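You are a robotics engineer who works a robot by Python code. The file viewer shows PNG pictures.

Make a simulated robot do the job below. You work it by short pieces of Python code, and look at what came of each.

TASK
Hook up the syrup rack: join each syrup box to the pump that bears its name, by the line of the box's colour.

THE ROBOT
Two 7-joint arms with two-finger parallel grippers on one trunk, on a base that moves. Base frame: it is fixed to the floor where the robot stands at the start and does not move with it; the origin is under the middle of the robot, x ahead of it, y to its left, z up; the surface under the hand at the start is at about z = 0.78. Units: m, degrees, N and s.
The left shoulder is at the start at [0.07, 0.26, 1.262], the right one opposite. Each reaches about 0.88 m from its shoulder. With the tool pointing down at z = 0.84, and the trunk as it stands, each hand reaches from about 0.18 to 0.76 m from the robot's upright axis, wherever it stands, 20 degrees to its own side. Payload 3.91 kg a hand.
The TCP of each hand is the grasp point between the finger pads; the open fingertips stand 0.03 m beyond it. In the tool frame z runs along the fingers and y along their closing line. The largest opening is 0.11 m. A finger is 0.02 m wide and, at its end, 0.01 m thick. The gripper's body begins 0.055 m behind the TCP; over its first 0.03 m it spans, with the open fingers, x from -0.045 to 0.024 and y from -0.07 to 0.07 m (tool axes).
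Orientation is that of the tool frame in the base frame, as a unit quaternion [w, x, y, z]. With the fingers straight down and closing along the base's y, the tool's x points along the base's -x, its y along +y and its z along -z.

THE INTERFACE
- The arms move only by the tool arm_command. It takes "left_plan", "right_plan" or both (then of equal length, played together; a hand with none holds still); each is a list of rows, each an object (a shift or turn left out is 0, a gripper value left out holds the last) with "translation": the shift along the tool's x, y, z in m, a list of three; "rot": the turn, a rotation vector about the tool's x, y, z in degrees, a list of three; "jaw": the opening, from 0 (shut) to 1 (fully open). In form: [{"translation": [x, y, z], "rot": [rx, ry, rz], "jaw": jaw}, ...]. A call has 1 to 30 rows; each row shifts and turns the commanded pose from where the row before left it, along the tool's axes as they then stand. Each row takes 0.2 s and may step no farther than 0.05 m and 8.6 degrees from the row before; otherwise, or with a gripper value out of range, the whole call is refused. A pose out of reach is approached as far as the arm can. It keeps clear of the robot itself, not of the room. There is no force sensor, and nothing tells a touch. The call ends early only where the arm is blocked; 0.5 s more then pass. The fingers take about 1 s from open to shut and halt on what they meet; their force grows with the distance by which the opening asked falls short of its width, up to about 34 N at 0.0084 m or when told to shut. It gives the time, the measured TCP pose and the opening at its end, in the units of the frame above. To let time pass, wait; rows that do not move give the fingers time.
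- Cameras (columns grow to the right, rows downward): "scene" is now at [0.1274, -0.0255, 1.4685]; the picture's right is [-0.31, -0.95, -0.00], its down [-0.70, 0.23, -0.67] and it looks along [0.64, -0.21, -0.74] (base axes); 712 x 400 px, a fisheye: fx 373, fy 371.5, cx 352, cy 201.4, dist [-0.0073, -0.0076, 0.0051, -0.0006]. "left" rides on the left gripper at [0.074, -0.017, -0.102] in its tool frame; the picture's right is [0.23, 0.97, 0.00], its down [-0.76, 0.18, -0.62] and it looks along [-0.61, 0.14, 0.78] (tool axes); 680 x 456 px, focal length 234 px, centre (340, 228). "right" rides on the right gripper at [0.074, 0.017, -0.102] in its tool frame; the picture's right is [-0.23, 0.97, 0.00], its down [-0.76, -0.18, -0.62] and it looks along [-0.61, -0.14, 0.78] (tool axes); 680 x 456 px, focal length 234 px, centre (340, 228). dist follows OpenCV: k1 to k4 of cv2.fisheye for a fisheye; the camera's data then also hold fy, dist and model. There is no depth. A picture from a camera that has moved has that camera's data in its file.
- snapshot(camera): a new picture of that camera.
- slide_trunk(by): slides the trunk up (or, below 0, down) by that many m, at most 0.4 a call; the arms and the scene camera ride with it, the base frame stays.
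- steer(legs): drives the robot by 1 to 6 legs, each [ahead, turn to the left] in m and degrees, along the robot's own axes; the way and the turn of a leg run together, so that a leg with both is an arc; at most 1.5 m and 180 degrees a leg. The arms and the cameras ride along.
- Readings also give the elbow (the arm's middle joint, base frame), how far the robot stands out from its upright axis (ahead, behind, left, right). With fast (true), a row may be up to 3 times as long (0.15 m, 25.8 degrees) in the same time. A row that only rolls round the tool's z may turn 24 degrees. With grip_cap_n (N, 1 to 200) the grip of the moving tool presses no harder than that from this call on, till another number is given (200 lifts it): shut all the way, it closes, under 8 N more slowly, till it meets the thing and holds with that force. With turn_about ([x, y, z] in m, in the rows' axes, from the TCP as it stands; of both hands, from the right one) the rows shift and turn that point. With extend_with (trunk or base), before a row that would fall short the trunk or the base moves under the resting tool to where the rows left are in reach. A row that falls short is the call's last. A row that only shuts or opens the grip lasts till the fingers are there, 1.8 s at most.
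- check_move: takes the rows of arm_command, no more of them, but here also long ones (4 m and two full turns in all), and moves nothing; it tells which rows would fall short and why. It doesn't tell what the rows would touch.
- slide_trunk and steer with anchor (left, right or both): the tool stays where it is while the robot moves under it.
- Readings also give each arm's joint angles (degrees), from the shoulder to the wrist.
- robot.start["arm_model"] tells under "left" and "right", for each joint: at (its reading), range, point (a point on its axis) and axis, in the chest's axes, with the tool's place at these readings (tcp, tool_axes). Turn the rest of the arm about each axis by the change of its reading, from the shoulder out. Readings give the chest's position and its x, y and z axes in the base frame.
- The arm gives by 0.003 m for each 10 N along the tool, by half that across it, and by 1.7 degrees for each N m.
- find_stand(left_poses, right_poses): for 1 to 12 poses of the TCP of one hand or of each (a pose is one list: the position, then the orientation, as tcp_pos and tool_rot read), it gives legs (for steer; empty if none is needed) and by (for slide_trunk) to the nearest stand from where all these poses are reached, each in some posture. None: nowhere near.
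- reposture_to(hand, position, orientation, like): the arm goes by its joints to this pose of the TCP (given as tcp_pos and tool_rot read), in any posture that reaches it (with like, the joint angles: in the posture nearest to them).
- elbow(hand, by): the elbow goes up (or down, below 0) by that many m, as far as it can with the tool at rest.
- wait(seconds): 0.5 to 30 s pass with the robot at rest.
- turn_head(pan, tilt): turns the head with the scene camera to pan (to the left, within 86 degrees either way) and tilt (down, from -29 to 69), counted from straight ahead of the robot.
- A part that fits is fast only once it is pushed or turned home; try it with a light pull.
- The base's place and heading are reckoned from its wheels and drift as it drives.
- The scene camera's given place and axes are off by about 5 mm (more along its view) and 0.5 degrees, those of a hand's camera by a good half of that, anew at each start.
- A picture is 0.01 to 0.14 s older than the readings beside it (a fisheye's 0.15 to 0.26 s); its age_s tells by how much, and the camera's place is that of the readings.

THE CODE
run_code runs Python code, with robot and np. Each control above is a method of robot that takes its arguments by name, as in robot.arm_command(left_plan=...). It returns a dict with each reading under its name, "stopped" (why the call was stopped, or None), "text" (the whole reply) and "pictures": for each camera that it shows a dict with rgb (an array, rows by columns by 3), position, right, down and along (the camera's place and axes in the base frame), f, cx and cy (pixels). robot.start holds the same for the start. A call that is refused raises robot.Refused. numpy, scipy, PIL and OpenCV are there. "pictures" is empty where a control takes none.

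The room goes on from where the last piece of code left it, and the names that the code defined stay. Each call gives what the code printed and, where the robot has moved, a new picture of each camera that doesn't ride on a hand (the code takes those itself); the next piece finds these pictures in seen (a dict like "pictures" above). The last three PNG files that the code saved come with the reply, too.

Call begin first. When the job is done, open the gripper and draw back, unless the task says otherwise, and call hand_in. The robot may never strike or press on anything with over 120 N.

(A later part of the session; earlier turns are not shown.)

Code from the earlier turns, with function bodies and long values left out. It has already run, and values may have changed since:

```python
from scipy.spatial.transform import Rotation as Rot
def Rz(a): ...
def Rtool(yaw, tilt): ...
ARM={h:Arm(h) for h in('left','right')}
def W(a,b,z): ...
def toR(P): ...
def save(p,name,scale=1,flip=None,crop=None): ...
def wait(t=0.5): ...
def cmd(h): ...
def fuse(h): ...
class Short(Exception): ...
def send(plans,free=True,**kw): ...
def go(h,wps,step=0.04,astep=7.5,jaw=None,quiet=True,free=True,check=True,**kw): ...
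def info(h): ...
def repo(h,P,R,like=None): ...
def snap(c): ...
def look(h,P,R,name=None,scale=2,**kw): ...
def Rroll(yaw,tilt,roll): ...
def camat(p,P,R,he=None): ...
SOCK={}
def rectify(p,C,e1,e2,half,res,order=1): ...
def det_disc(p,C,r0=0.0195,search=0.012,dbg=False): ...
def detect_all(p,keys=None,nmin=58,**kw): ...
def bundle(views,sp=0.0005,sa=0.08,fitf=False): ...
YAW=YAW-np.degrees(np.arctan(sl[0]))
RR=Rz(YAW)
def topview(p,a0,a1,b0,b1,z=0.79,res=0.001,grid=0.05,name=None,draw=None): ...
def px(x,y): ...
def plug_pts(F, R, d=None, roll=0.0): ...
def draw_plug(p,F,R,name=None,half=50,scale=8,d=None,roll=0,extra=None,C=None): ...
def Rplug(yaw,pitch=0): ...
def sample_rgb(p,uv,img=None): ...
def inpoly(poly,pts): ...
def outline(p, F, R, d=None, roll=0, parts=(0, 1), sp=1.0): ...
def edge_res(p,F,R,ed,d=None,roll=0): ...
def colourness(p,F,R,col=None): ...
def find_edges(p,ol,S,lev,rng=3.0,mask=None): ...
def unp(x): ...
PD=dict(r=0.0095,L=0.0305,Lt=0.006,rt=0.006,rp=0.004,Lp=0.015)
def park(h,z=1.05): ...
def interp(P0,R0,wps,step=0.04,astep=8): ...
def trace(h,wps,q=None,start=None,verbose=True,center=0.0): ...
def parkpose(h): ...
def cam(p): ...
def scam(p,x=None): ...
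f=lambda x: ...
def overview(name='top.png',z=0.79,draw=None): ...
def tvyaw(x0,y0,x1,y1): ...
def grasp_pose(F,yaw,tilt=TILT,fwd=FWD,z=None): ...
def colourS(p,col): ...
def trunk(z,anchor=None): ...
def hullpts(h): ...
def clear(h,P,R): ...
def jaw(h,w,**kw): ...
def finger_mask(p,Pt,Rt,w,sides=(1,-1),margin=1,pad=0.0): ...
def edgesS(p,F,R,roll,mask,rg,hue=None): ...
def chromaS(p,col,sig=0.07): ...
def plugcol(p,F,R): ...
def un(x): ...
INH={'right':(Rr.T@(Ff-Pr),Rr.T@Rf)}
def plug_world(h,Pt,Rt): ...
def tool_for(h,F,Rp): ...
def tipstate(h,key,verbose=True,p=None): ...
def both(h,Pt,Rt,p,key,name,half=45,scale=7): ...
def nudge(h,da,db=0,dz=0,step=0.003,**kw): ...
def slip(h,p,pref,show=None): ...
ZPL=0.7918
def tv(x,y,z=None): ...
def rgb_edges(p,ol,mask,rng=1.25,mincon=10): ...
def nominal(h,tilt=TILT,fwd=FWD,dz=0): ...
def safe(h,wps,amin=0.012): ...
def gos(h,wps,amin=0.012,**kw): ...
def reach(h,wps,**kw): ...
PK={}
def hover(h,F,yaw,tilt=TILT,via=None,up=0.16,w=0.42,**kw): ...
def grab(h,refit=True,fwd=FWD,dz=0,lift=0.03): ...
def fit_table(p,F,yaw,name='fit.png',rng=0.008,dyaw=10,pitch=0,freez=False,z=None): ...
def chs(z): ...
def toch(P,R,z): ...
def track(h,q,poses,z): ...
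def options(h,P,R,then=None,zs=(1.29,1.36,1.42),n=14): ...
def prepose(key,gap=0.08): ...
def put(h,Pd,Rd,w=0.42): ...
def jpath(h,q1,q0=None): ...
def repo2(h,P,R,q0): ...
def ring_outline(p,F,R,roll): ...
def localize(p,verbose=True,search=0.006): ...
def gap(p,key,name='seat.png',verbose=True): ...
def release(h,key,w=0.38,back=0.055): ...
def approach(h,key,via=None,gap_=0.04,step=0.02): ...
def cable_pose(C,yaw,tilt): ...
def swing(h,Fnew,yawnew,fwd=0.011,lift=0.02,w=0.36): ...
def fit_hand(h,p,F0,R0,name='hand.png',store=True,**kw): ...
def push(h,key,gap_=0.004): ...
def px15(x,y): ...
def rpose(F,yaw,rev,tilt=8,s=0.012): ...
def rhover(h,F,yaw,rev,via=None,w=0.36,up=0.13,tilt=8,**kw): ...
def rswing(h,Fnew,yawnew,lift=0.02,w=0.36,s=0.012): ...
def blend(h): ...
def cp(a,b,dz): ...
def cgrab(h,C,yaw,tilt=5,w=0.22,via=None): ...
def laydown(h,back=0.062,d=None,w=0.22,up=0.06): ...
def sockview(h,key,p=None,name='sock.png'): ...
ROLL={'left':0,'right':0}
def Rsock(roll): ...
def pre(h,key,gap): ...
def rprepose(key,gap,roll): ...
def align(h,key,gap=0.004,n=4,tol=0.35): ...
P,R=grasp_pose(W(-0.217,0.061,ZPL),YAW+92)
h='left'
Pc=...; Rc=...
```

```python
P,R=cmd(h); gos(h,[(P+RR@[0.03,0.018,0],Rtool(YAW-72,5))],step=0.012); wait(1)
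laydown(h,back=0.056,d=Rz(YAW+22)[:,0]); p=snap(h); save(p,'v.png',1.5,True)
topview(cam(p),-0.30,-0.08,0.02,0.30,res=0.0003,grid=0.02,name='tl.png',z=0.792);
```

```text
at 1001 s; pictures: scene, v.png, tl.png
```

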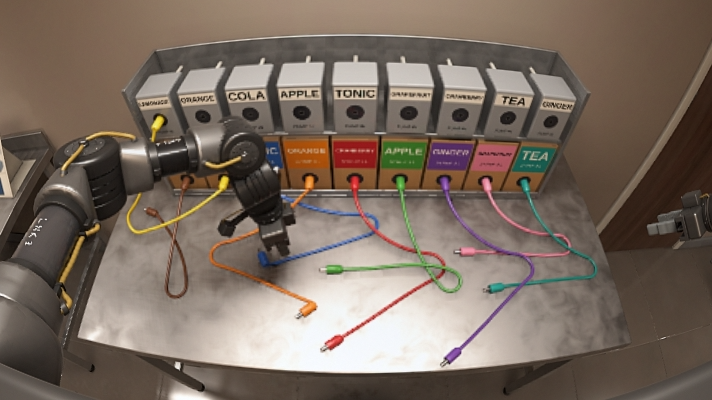

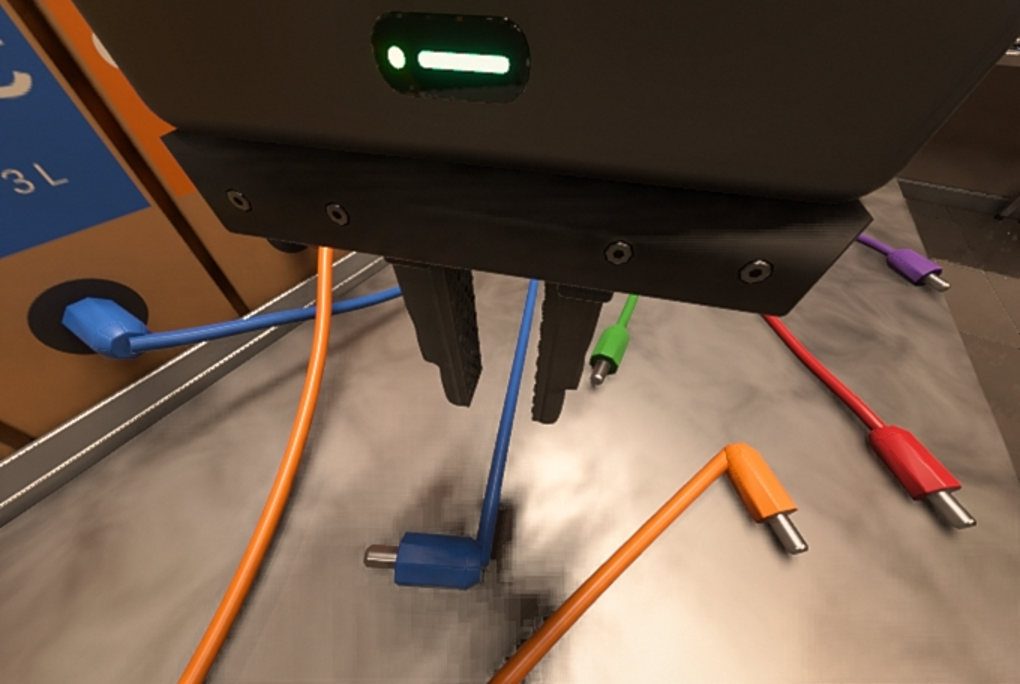

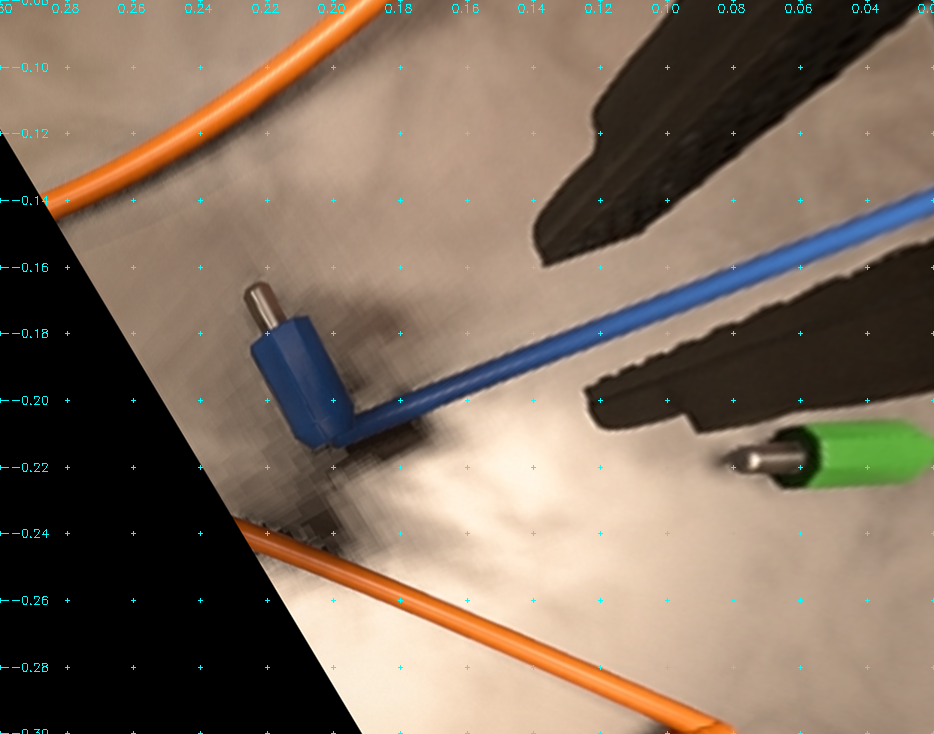

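```python
LP=(W(-0.36,0.60,1.15),Rtool(YAW-25,30))
gos(h,[(W(-0.23,0.17,1.05),Rtool(YAW-50,15)),(W(-0.33,0.35,1.15),Rtool(YAW-40,25)),LP]); wait()
h='right'
hover(h,W(-0.217,0.061,ZPL),YAW+92,via=[(W(-0.27,-0.30,1.05),Rtool(YAW+60,30))],up=0.14)
```

```text
right cmd [-0.216   0.0333  0.8595] res [ 0.1  0.8 -0.4] [-0.1  0.1 -0. ] w 0.0462 J [69.0, 9.1, -103.2, 73.4, -41.9, -0.3, 59.0]
plug [-0.2186  0.0603  0.7918] yaw 92.4 pitch 0.6 roll -0 moved [-1.6 -0.7 -0. ] res 0.24 n 124
at 1011 s; pictures: scene, v.png, fit.png
```

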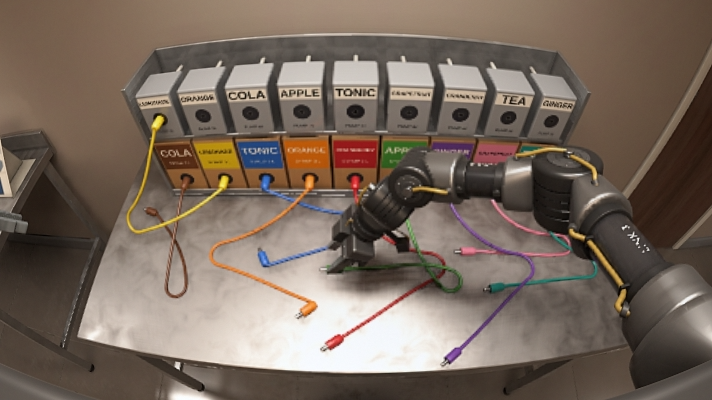

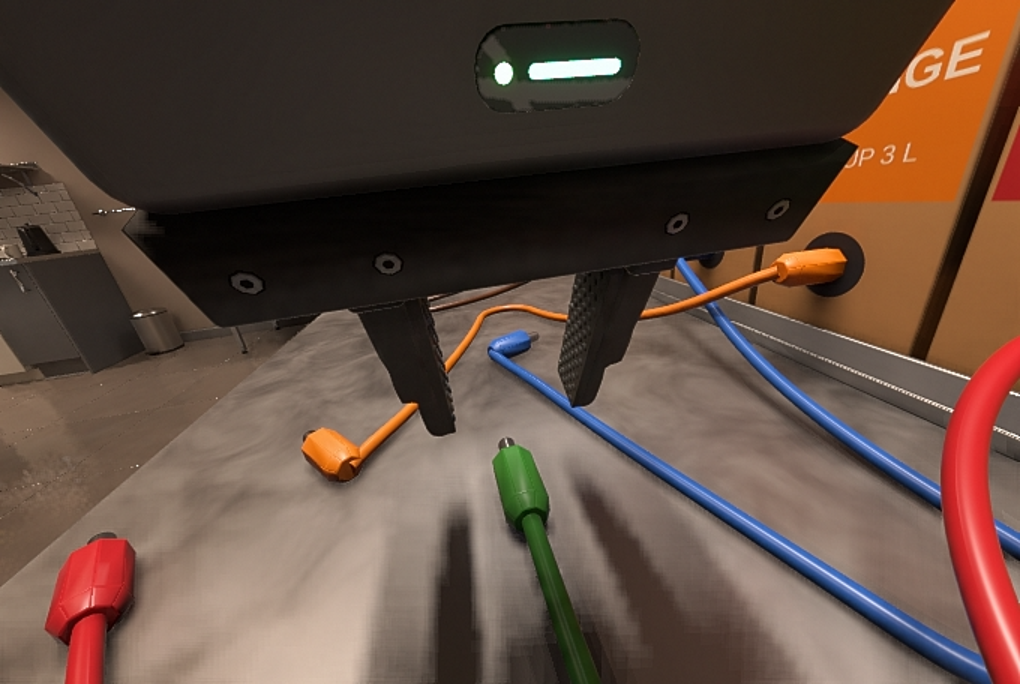

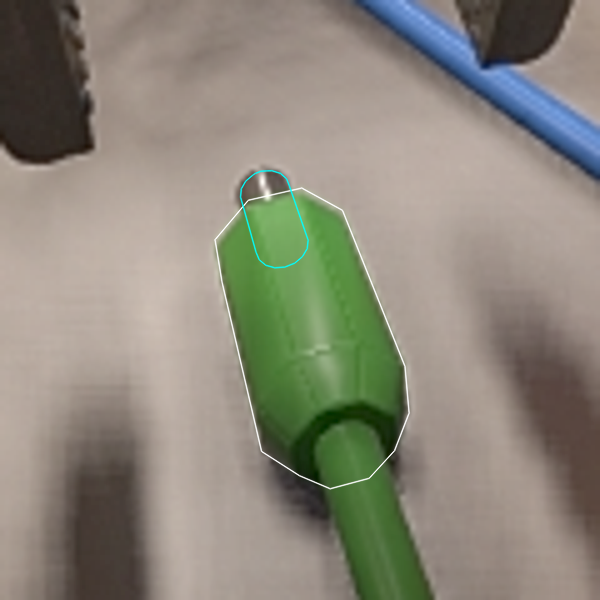

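```python
p=grab(h); P,R=cmd(h); ROLL[h]=30; Q=Rsock(30)@RR.T
approach(h,'P4',via=[(P+[0,0,0.08],R),(W(-0.20,0.05,1.05),Q@Rtool(YAW+40,30)),pre(h,'P4',0.08)])
localize(PK[h]['p2']); sockview(h,'P4',PK[h]['p2'])
```

```text
plug [-0.2191  0.0597  0.7918] yaw 92.4 pitch 0.3 roll -2 moved [-0.5 -0.6 -0. ] res 0.26 n 112
right cmd [-0.2176  0.032   0.8149] res [ 1.2  0.8 -0.2] [-0.1  0.1  0.1] w 0.0462 J [65.3, 6.7, -106.3, 65.9, -37.7, 2.4, 54.6]
width 0.0181
inhand init [0.  1.5] final [-0.9 -0.1 -1.  -0.1 -1.3 -0.7] tip [-1.  -0.1 -1.3] n 75 35 res 0.56
right cmd [-0.0823  0.097   1.0762] res [-0.  -0.7 -0.4] [ 0.1  0.  -0.1] w 0.0181 J [76.9, 2.2, -76.4, 73.2, -56.2, -32.0, 151.4]
{'c': 0.58, 'du': -0.5, 'dv': -0.375, 'mm': 0.5}
inhand init [-1.5  0. ] final [-0.   0.9 -0.8  2.2  0.9  2. ] tip [-0.   1.5 -0.6] n 78 41 res 0.62
P4 tip mm [-39.2  -0.2  -0.7] yaw -0.0 pitch 0.0 true-cmd [ 0.7  0.1 -0.7] read-cmd [-0.  -0.7 -0.4] ['B2', 'B3', 'B4', 'B5', 'B6', 'B7', 'P1', 'P2', 'P3'] w 0.0181
inhand init [0.  1.5] final [-0.9 -0.1 -1.  -0.1 -1.3 -0.7] tip [-1.  -0.1 -1.3] n 75 35 res 0.56
every row is in reach
loc {'B2': (55, 20.0), 'B3': (57, 20.01), 'B4': (55, 20.0), 'B5': (55, 19.99), 'B6': (56, 20.0), 'B7': (53, 20.03), 'P1': (51, 18.62), 'P2': (72, 18.59), 'P3': (72, 18.57)} true-cmd [ 0.7  0.1 -0.7] [ 0.19 -0.03 -0.02] res 0.27
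at 1022 s; pictures: scene, v.png, hand.png, sock.png
```

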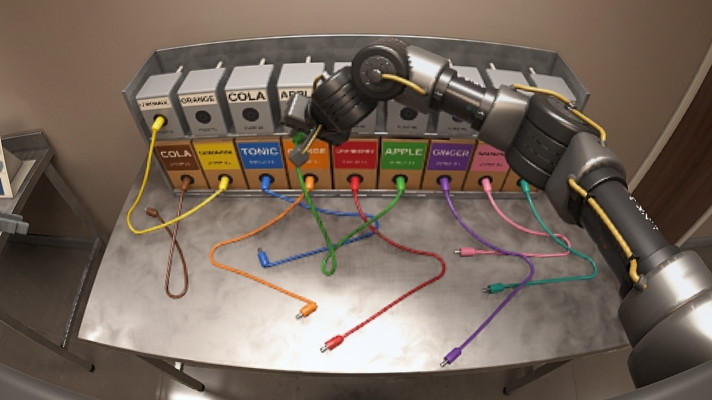

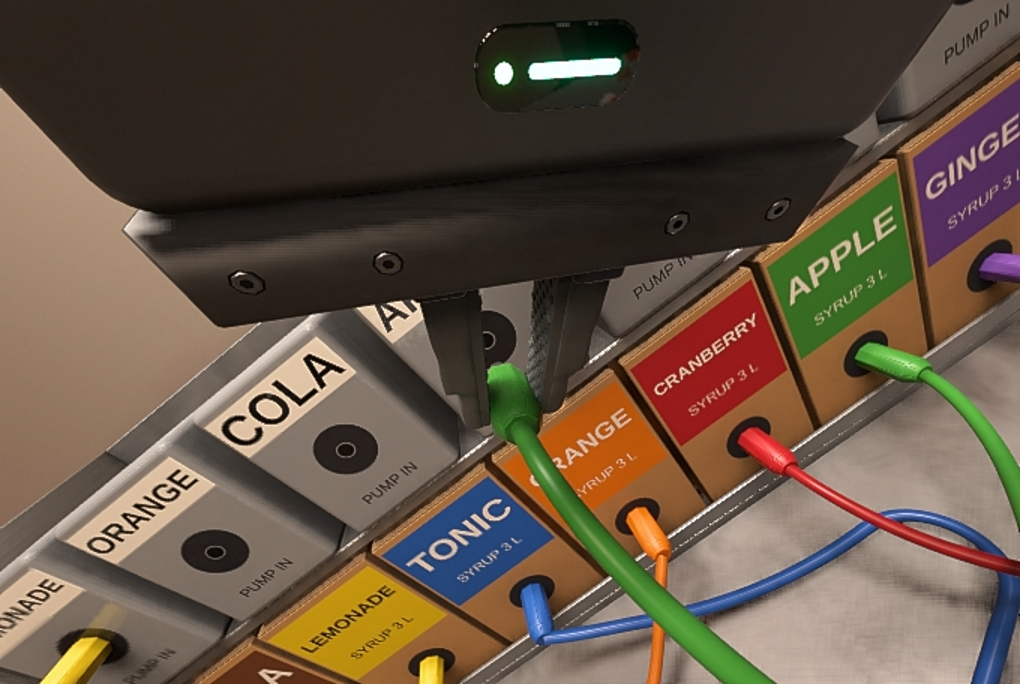

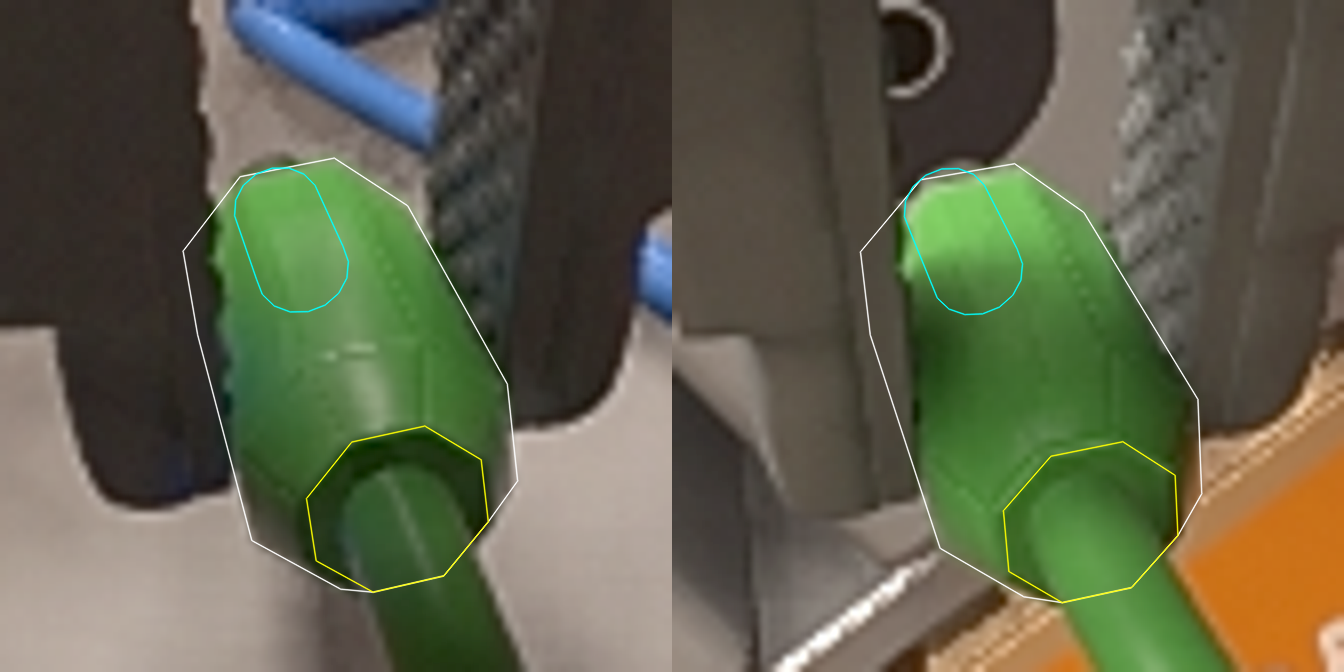

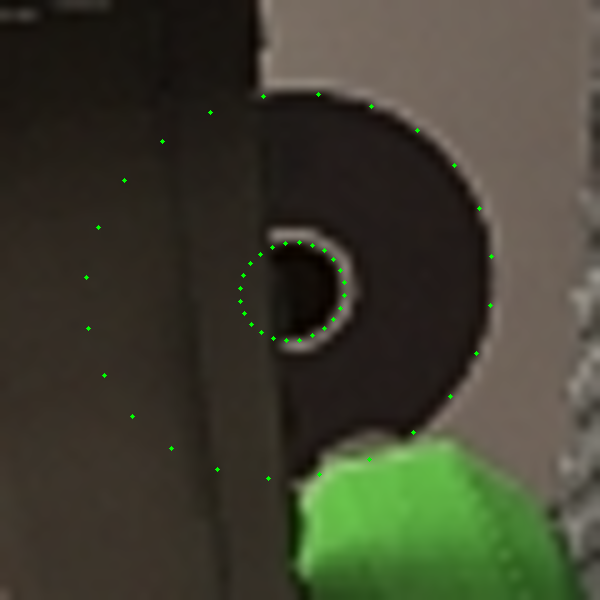

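```python
def blend(h,wb=0.4):
    fit_hand(h,PK[h]['p'],*PK[h]['nom'],name=None); A=INH[h]; fit_hand(h,PK[h]['p2'],*PK[h]['nom'],name=None); B=INH[h]
    INH[h]=((1-wb)*A[0]+wb*B[0],Rot.from_matrix(np.array([A[1],B[1]])).mean(weights=[1-wb,wb]).as_matrix())
blend(h,0.2); ok=push(h,'P4'); print(ok)
if ok:
    p=release(h,'P4',w=0.42); save(p,'v.png',1.5,True)
```

```text
inhand init [0.  1.5] final [-0.9 -0.1 -1.  -0.1 -1.3 -0.7] tip [-1.  -0.1 -1.3] n 75 35 res 0.56
inhand init [-1.5  0. ] final [-0.   0.9 -0.8  2.2  0.9  2. ] tip [-0.   1.5 -0.6] n 78 41 res 0.62
P4 tip mm [-4.   0.3 -1.1] yaw 0.2 pitch 0.1 true-cmd [ 0.2  0.2 -0.9] read-cmd [-0.9 -0.1 -1.7] ['B3', 'B5', 'B6', 'P2', 'P3'] w 0.0181
P4 tip mm [-3.6 -0.2  0.2] yaw 0.2 pitch 0.1 true-cmd [ 0.6 -0.2 -0.5] read-cmd [ 0.7 -2.2  0.6] ['B3', 'B5', 'B6', 'P2', 'P3'] w 0.0181
   cmd 4.5 tip [3.3 0.1 0.8] lag 1.2 read 0.8 slip 0.0 0.95 ['B3', 'B5', 'B6', 'P2', 'P3']
   cmd 12.0 tip [ 8.7 -0.1  0.8] lag 3.3 read 2.8 slip -0.2 0.89 ['B3', 'B5', 'B6', 'P2', 'P3']
   cmd 20.5 tip [14.5 -0.1  0.8] lag 6.0 read 4.7 slip 0.0 0.96 ['B3', 'B5', 'B6', 'P2', 'P3']
   cmd 22.2 tip [14.5 -0.1  0.8] lag 7.7 read 6.4 slip 0.0 0.96 ['B3', 'B5', 'B6', 'P2', 'P3']
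   cmd 12.3 tip [15.2  0.2  0.7] lag -2.9 read -3.1 slip 0.0 0.96 ['B5', 'B6', 'P2', 'P3']
HOME at 14.5; after light pull 15.2
True
P4 gap -0.7 mm [ 0.1  0.  -0.1 -0.9 26. ] n 128 ['B3', 'B4', 'B5', 'B6', 'P2', 'P3', 'P4', 'P5']
at 1036 s; pictures: scene, seat.png, v.png
```

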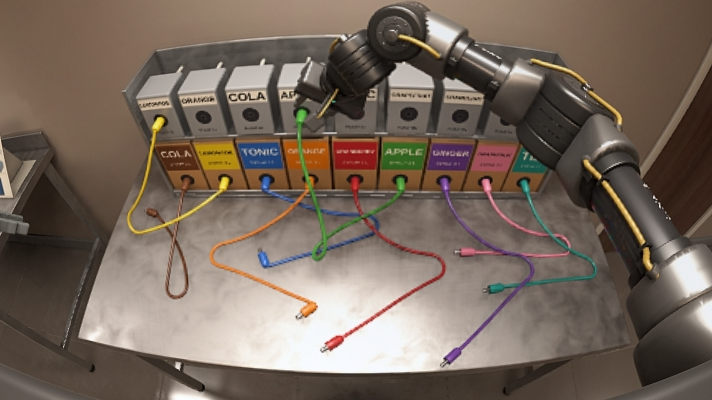

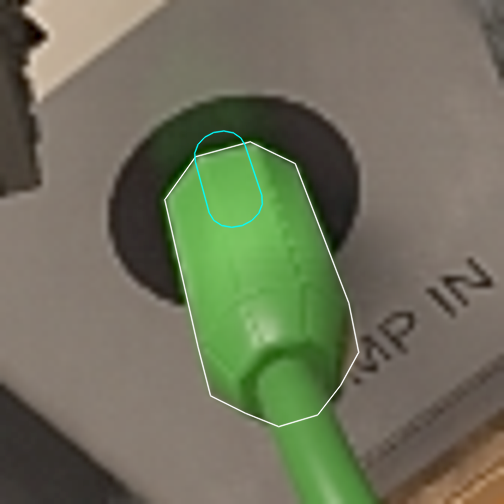

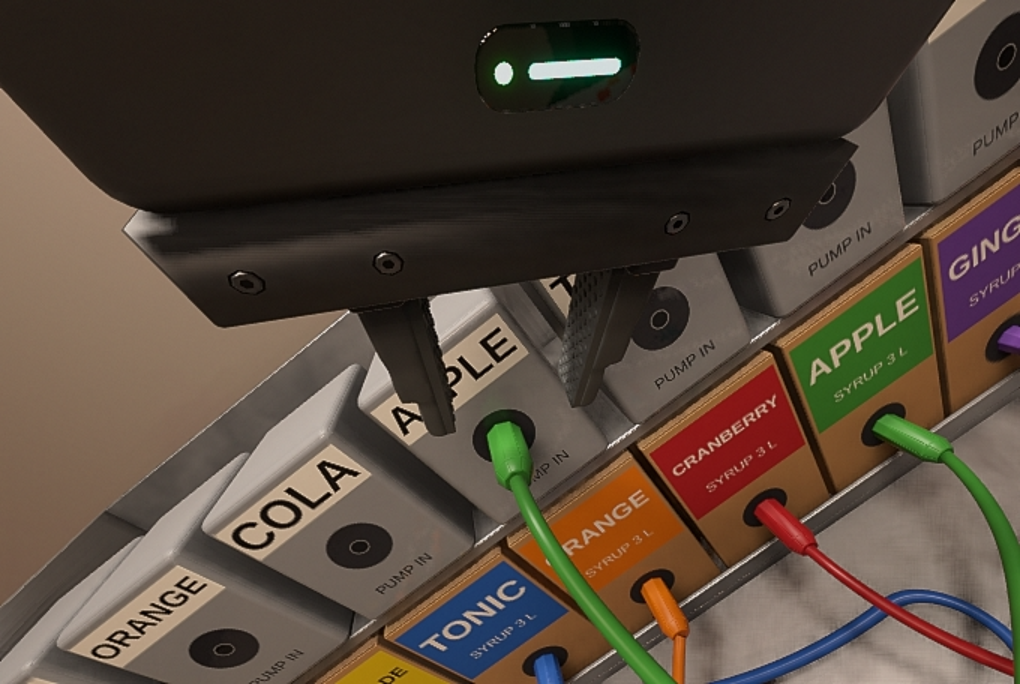

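```python
RP_=(W(-0.36,-0.60,1.15),Rtool(YAW+25,30))
gos(h,[(W(-0.16,0.02,1.17),Q@Rtool(YAW+25,30)),(W(-0.28,-0.30,1.17),Rtool(YAW+40,30)),RP_]); wait(); ROLL['right']=0
p=overview(); save(p,'s.png',1.8)
P,R=grasp_pose(W(-0.18,0.215,ZPL),YAW+26)
for roll in (-15,-22):
    Q=Rsock(roll)@RR.T; print('roll',roll)
    options('left',P,R,then=[(P+[0,0,0.05],R),(W(-0.19,0.22,0.96),Q@Rtool(YAW+5,30)),(W(-0.16,0.18,1.12),Q@Rtool(YAW-15,25)),(W(-0.13,0.02,1.12),Q@Rtool(YAW-15,25)),rprepose('P5',0.055,roll),rprepose('P5',-0.012,roll)],zs=(1.32,1.38),n=10)
```

```text
roll -15
1.32 [ 18.  12. -47.  91.  51. -81.  21.] m 33 path FAIL
1.32 [ 22.  21. -45.  93. -23. -83.  91.] m 32 path FAIL
1.32 [  77.   13. -130.   90.  -55.  -42. -164.] m 8 path FAIL
1.38 [ 26.  22. -57.  83. -13. -73.  92.] m 42 path FAIL
1.38 [ 13.   7. -38.  80.  37. -68.  26.] m 30 path FAIL
1.38 [  72.    9. -137.   79.  -44.  -39. -168.] m 4 path FAIL
roll -22
1.32 [ 18.  12. -47.  91.  51. -81.  21.] m 33 path FAIL
1.32 [ 22.  21. -45.  93. -23. -83.  91.] m 32 path FAIL
1.32 [  77.   13. -130.   90.  -55.  -42. -164.] m 8 path FAIL
1.38 [ 26.  22. -57.  83. -13. -73.  92.] m 42 path FAIL
1.38 [ 13.   7. -38.  80.  37. -68.  26.] m 30 path FAIL
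1.38 [  72.    9. -137.   79.  -44.  -39. -168.] m 4 path FAIL
at 1043 s; pictures: scene, top.png, s.png
```

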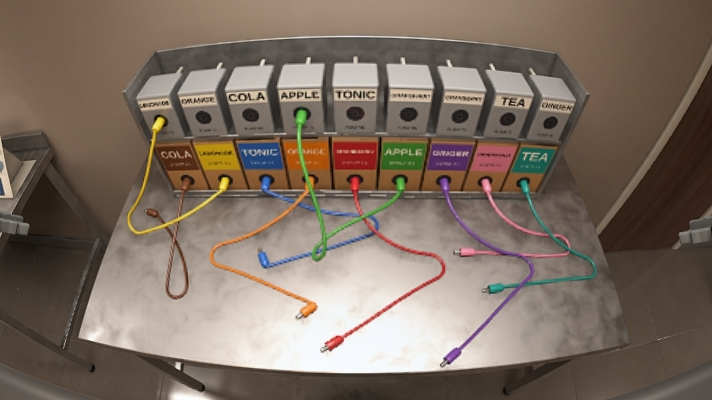

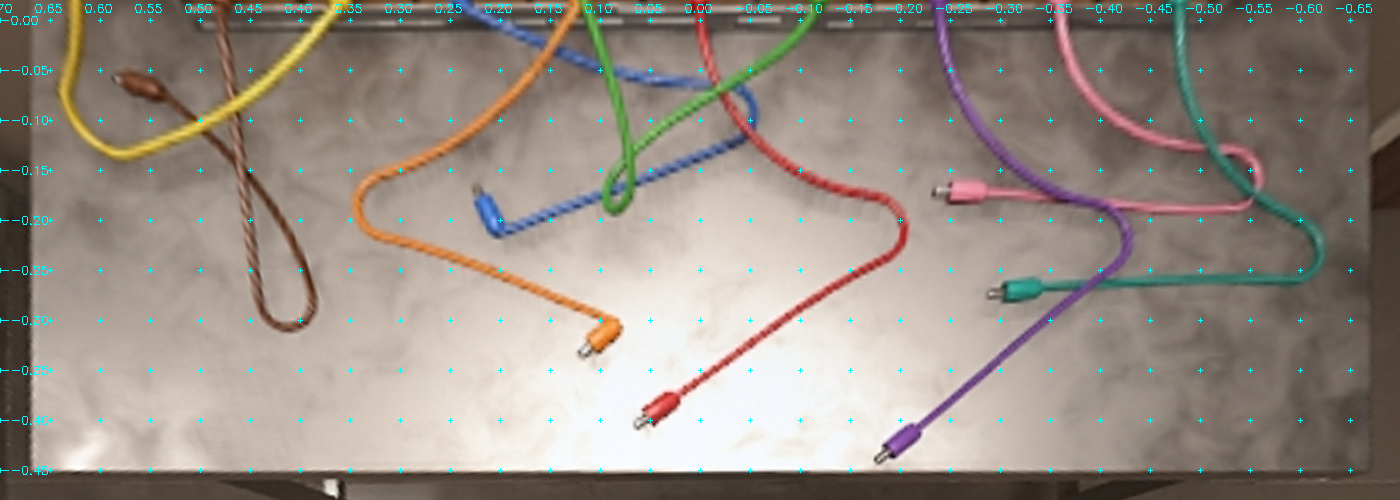

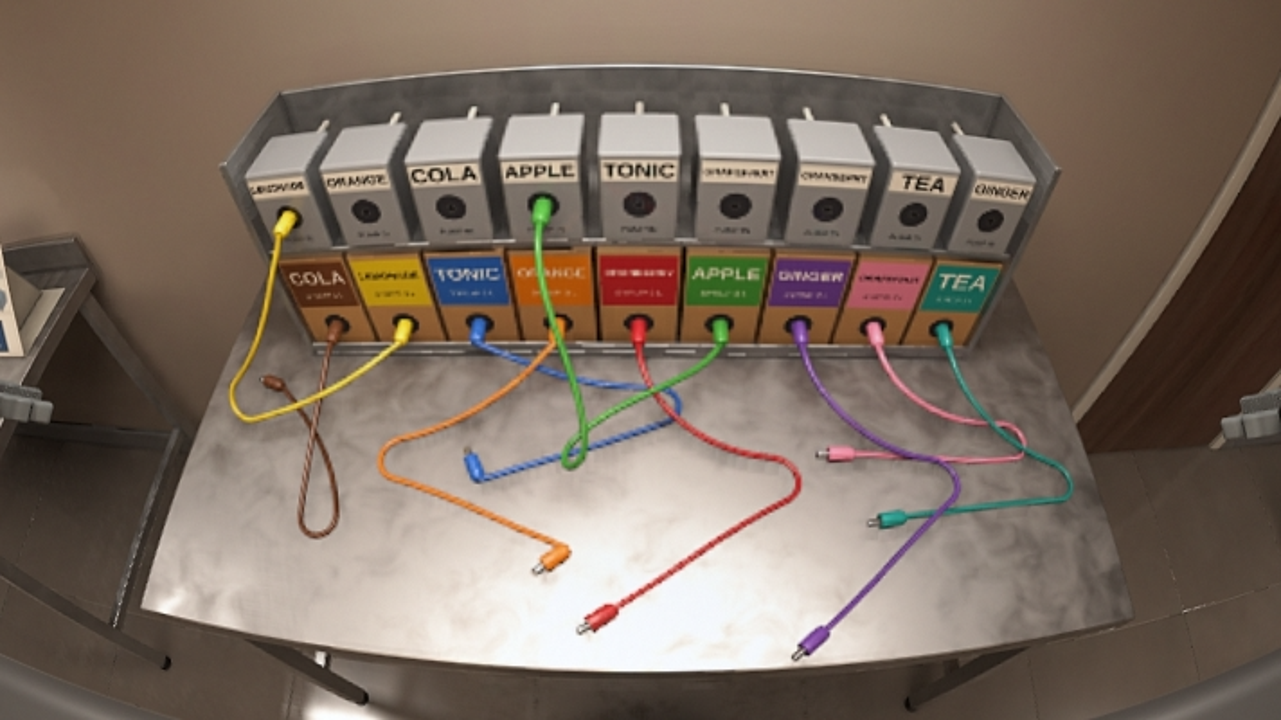

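```python
def trackv(h,q,poses,z):
    A=ARM[h]
    for i,(P,R) in enumerate(poses):
        qn,e=A.ik(*toch(P,R,z),q,it=22,center=0.25)
        if i%5==0 or e>1.5e-3: print(i,np.round(toR(P),2),np.round(qn),round(e,4))
        if e>1.5e-3: return
        q=qn
for roll in (0,-12):
    Q=Rsock(roll)@RR.T; print('roll',roll)
    th=[(P+[0,0,0.05],R),(W(-0.19,0.22,0.96),Q@Rtool(YAW+10,38)),(W(-0.15,0.18,1.11),Q@Rtool(YAW-5,50)),(W(-0.12,0.02,1.11),Q@Rtool(YAW-5,48)),rprepose('P5',0.055,roll),rprepose('P5',-0.012,roll)]
    options('left',P,R,then=th,zs=(1.38,1.42),n=8)
trackv('left',np.array([26,22,-57,83,-13,-73,92.]),interp(P,R,th),1.40); print(ARM['left'].rng)
```

```text
roll 0
1.38 [ 26.  22. -57.  83. -13. -73.  92.] m 42 path ok margin 12 end [ 52. -11. -29.  59. -16. -83.  47.]
1.38 [  72.    9. -137.   79.  -44.  -39. -168.] m 4 path FAIL
1.42 [ 27.  20. -63.  74.  -7. -66.  92.] m 43 path ok margin 14 end [ 54.  -9. -35.  53. -30. -75.  64.]
1.42 [  67.    6. -141.   71.  -38.  -37. -171.] m 1 path FAIL
roll -12
1.38 [ 26.  22. -57.  83. -13. -73.  92.] m 42 path FAIL
1.38 [  72.    9. -137.   79.  -44.  -39. -168.] m 4 path FAIL
1.42 [ 27.  20. -63.  74.  -7. -66.  92.] m 43 path ok margin 16 end [ 53.  -5. -31.  55. -44. -65.  78.]
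1.42 [  67.    6. -141.   71.  -38.  -37. -171.] m 1 path FAIL
0 [-0.21  0.2   0.84] [ 25.  22. -56.  84. -11. -74.  90.] 0.0
5 [-0.18  0.21  0.99] [ 14.  18. -16. 108. -44. -70.  78.] 0.0
10 [-0.14  0.15  1.11] [ 36.  23. -32. 113. -66. -67. 109.] 0.0
15 [-0.11  0.01  1.1 ] [ 37.   0. -31.  94. -48. -80.  84.] 0.0001
[[ -66.  170.]
 [ -23.  147.]
 [-147.  147.]
 [   2.  144.]
 [ -84.   84.]
 [-115.  115.]
 [-172.  172.]]
at 1043 s; pictures: none, as the robot has not moved
```

```python
trunk(1.41)
h='left'; Fb=W(-0.18,0.215,ZPL); Pg,Rg=grasp_pose(Fb,YAW+26)
gos(h,[(W(-0.33,0.35,1.17),Rtool(YAW-30,30)),(W(-0.27,0.27,1.03),Rtool(YAW-10,30))]); wait(); info(h)
repo2(h,W(-0.26,0.27,1.01),Rtool(YAW+5,32),[20,20,-40,100,-20,-80,80]); info(h)
hover(h,Fb,YAW+26,via=[(W(-0.22,0.24,0.92),Rtool(YAW+15,30))],up=0,w=0.38)
```

```text
chest [0.1319, -0.0586, 1.4065]
left cmd [-0.2716  0.2681  1.0303] res [ 0.5 -1.4  0.7] [ 0.1 -0.  -0. ] w 0.0242 J [74.7, 50.4, -103.3, 125.6, -54.6, -47.5, 140.4]
goal [ -0.   4.  -3. 123.   1. -91.   8.] e 0.0 clear [0.148 0.198]
left [0.6362, 0.1556, 1.0095] [-0.2, 4.6, -3.0, 122.9, 0.7, -90.6, 8.0] [0.2622, 0.2185, 1.0294]
left cmd [-0.2597  0.2685  1.0095] res [0. 0. 0.] [0. 0. 0.] w 0.0242 J [-0.2, 4.6, -3.0, 122.9, 0.7, -90.6, 8.0]
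left cmd [-0.2056  0.204   0.8608] res [ 0.6  1.5 -0.8] [-0.   0.1 -0.2] w 0.0426 J [16.4, 15.6, -46.0, 85.8, 21.9, -75.0, 48.8]
plug [-0.182   0.2153  0.7918] yaw 28.8 pitch 0.5 roll 0 moved [-2.   0.3 -0. ] res 0.30 n 112
at 1054 s; pictures: scene, v.png, fit.png
```

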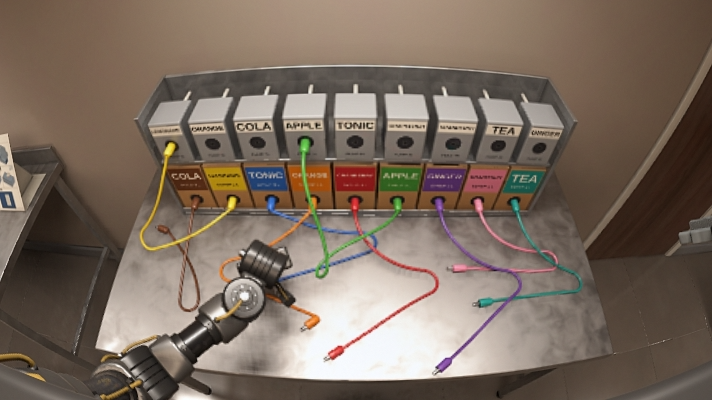

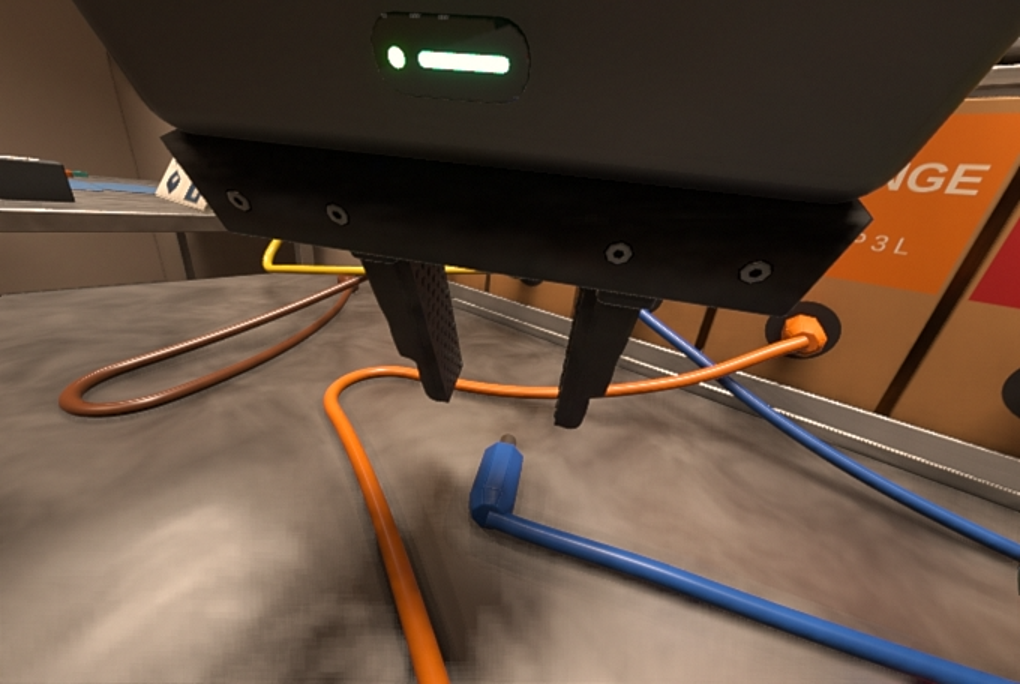

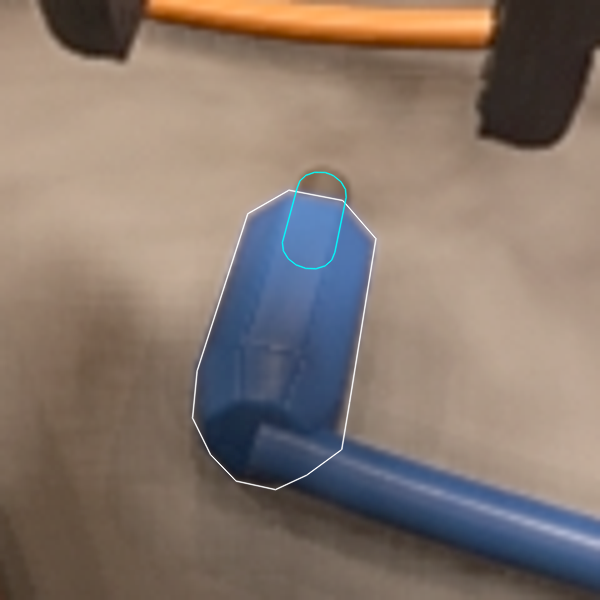

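```python
ROLL[h]=-8; Q=Rsock(-8)@RR.T
th=[(W(-0.20,0.22,0.96),Q@Rtool(YAW+10,38)),(W(-0.16,0.19,1.115),Q@Rtool(YAW-5,48)),(W(-0.13,0.02,1.115),Q@Rtool(YAW-5,46)),rprepose('P5',0.055,-8),rprepose('P5',-0.012,-8)]
t=reach(h,th); print(t)
if 'every' in t:
    p=grab(h); gos(h,th[:2],step=0.018); wait(1); info(h); p=scam(snap('scene')); save(p,'s.png',1.8); save(snap(h),'v.png',1.5,True)
```

```text
every row is in reach
plug [-0.1818  0.2149  0.7918] yaw 29.6 pitch 1.4 roll -1 moved [ 0.2 -0.4 -0. ] res 0.30 n 107
left cmd [-0.2065  0.201   0.8149] res [-0.8 -0.1 -0.2] [ 0.   0.3 -0.1] w 0.0426 J [16.6, 11.9, -47.1, 75.1, 23.9, -68.3, 51.9]
width 0.0183
inhand init [1.  1.5] final [-0.   0.1 -0.5 -0.4 -0.7  1. ] tip [-0.   0.  -0.7] n 56 30 res 0.48
left cmd [-0.1602  0.1902  1.115 ] res [-0.3  0.3 -0.6] [ 0.  -0.2  0. ] w 0.0183 J [47.0, 36.7, -50.4, 117.5, -66.6, -61.5, 126.3]
at 1065 s; pictures: scene, hand.png, s.png, v.png
```

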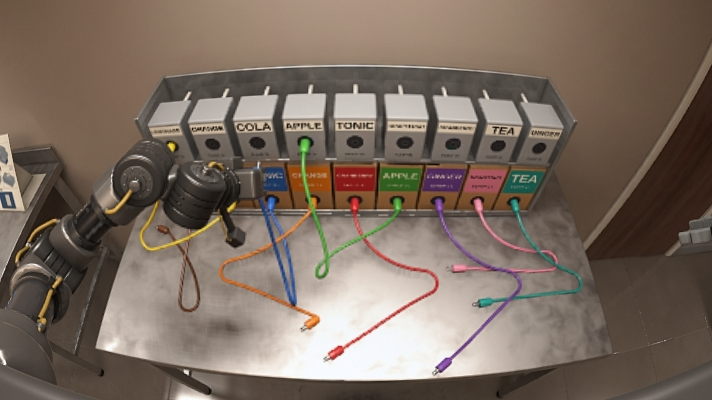

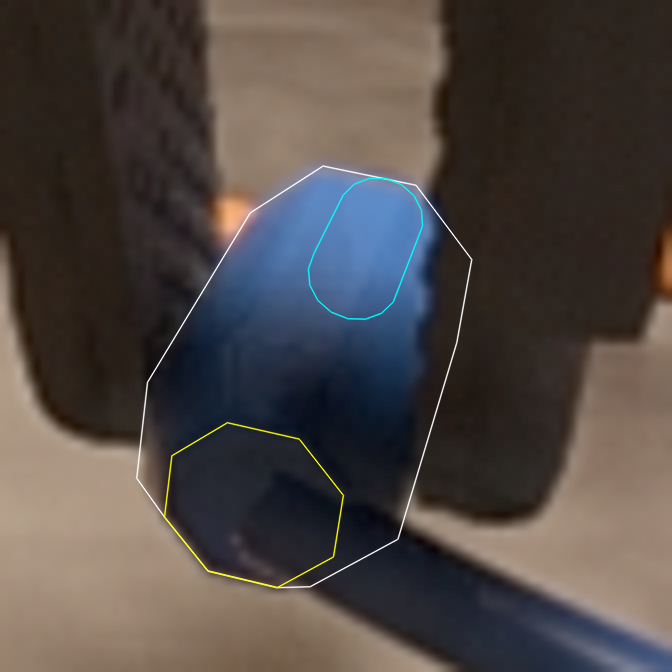

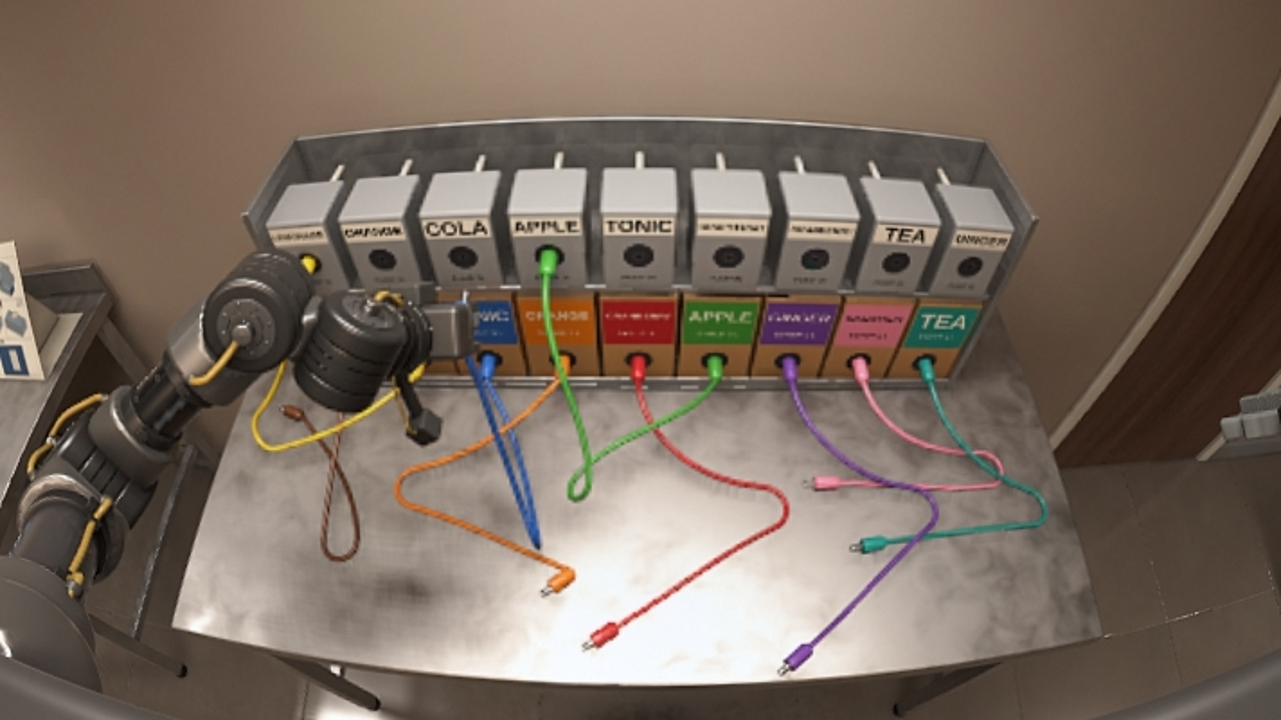

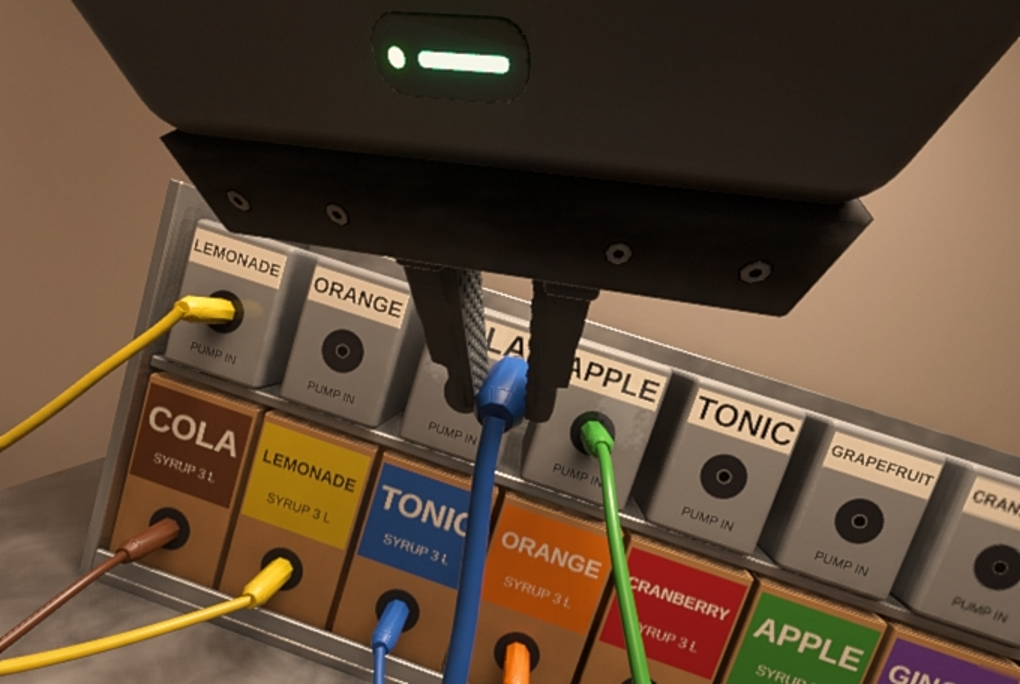

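```python
approach(h,'P5',via=[th[2],pre(h,'P5',0.06)],step=0.015)
localize(PK[h]['p2']); p=scam(snap('scene')); save(p,'s.png',1.8)
```

```text
left cmd [-0.0834  0.0026  1.08  ] res [-0.2  0.7 -0.4] [-0.1 -0.2  0. ] w 0.0183 J [64.5, 2.9, -60.7, 69.2, -74.3, -53.1, 133.5]
{'c': 0.27, 'du': 0.0, 'dv': 0.5, 'mm': -0.4}
inhand init [0. 0.] final [ 0.5  0.5 -0.5 -0.2  0.5  7.9] tip [ 0.5  0.5 -0.3] n 70 32 res 0.61
P5 tip mm [-41.3  -0.4   1. ] yaw 0.0 pitch 0.1 true-cmd [-0.9  0.   0.4] read-cmd [-0.2  0.7 -0.4] ['B2', 'B4', 'B5', 'B6', 'B7', 'P2', 'P3', 'P6', 'P7'] w 0.0183
inhand init [1.  1.5] final [-0.   0.1 -0.5 -0.4 -0.7  1. ] tip [-0.   0.  -0.7] n 56 30 res 0.48
every row is in reach
loc {'B2': (55, 19.67), 'B4': (54, 19.56), 'B5': (54, 19.56), 'B6': (57, 19.6), 'B7': (55, 19.66), 'P2': (72, 18.27), 'P3': (55, 18.34), 'P6': (72, 18.36), 'P7': (72, 18.39)} true-cmd [-0.9  0.   0.4] [-0.08 -0.    0.03] res 0.37
at 1070 s; pictures: scene, v.png, hand.png, s.png
```

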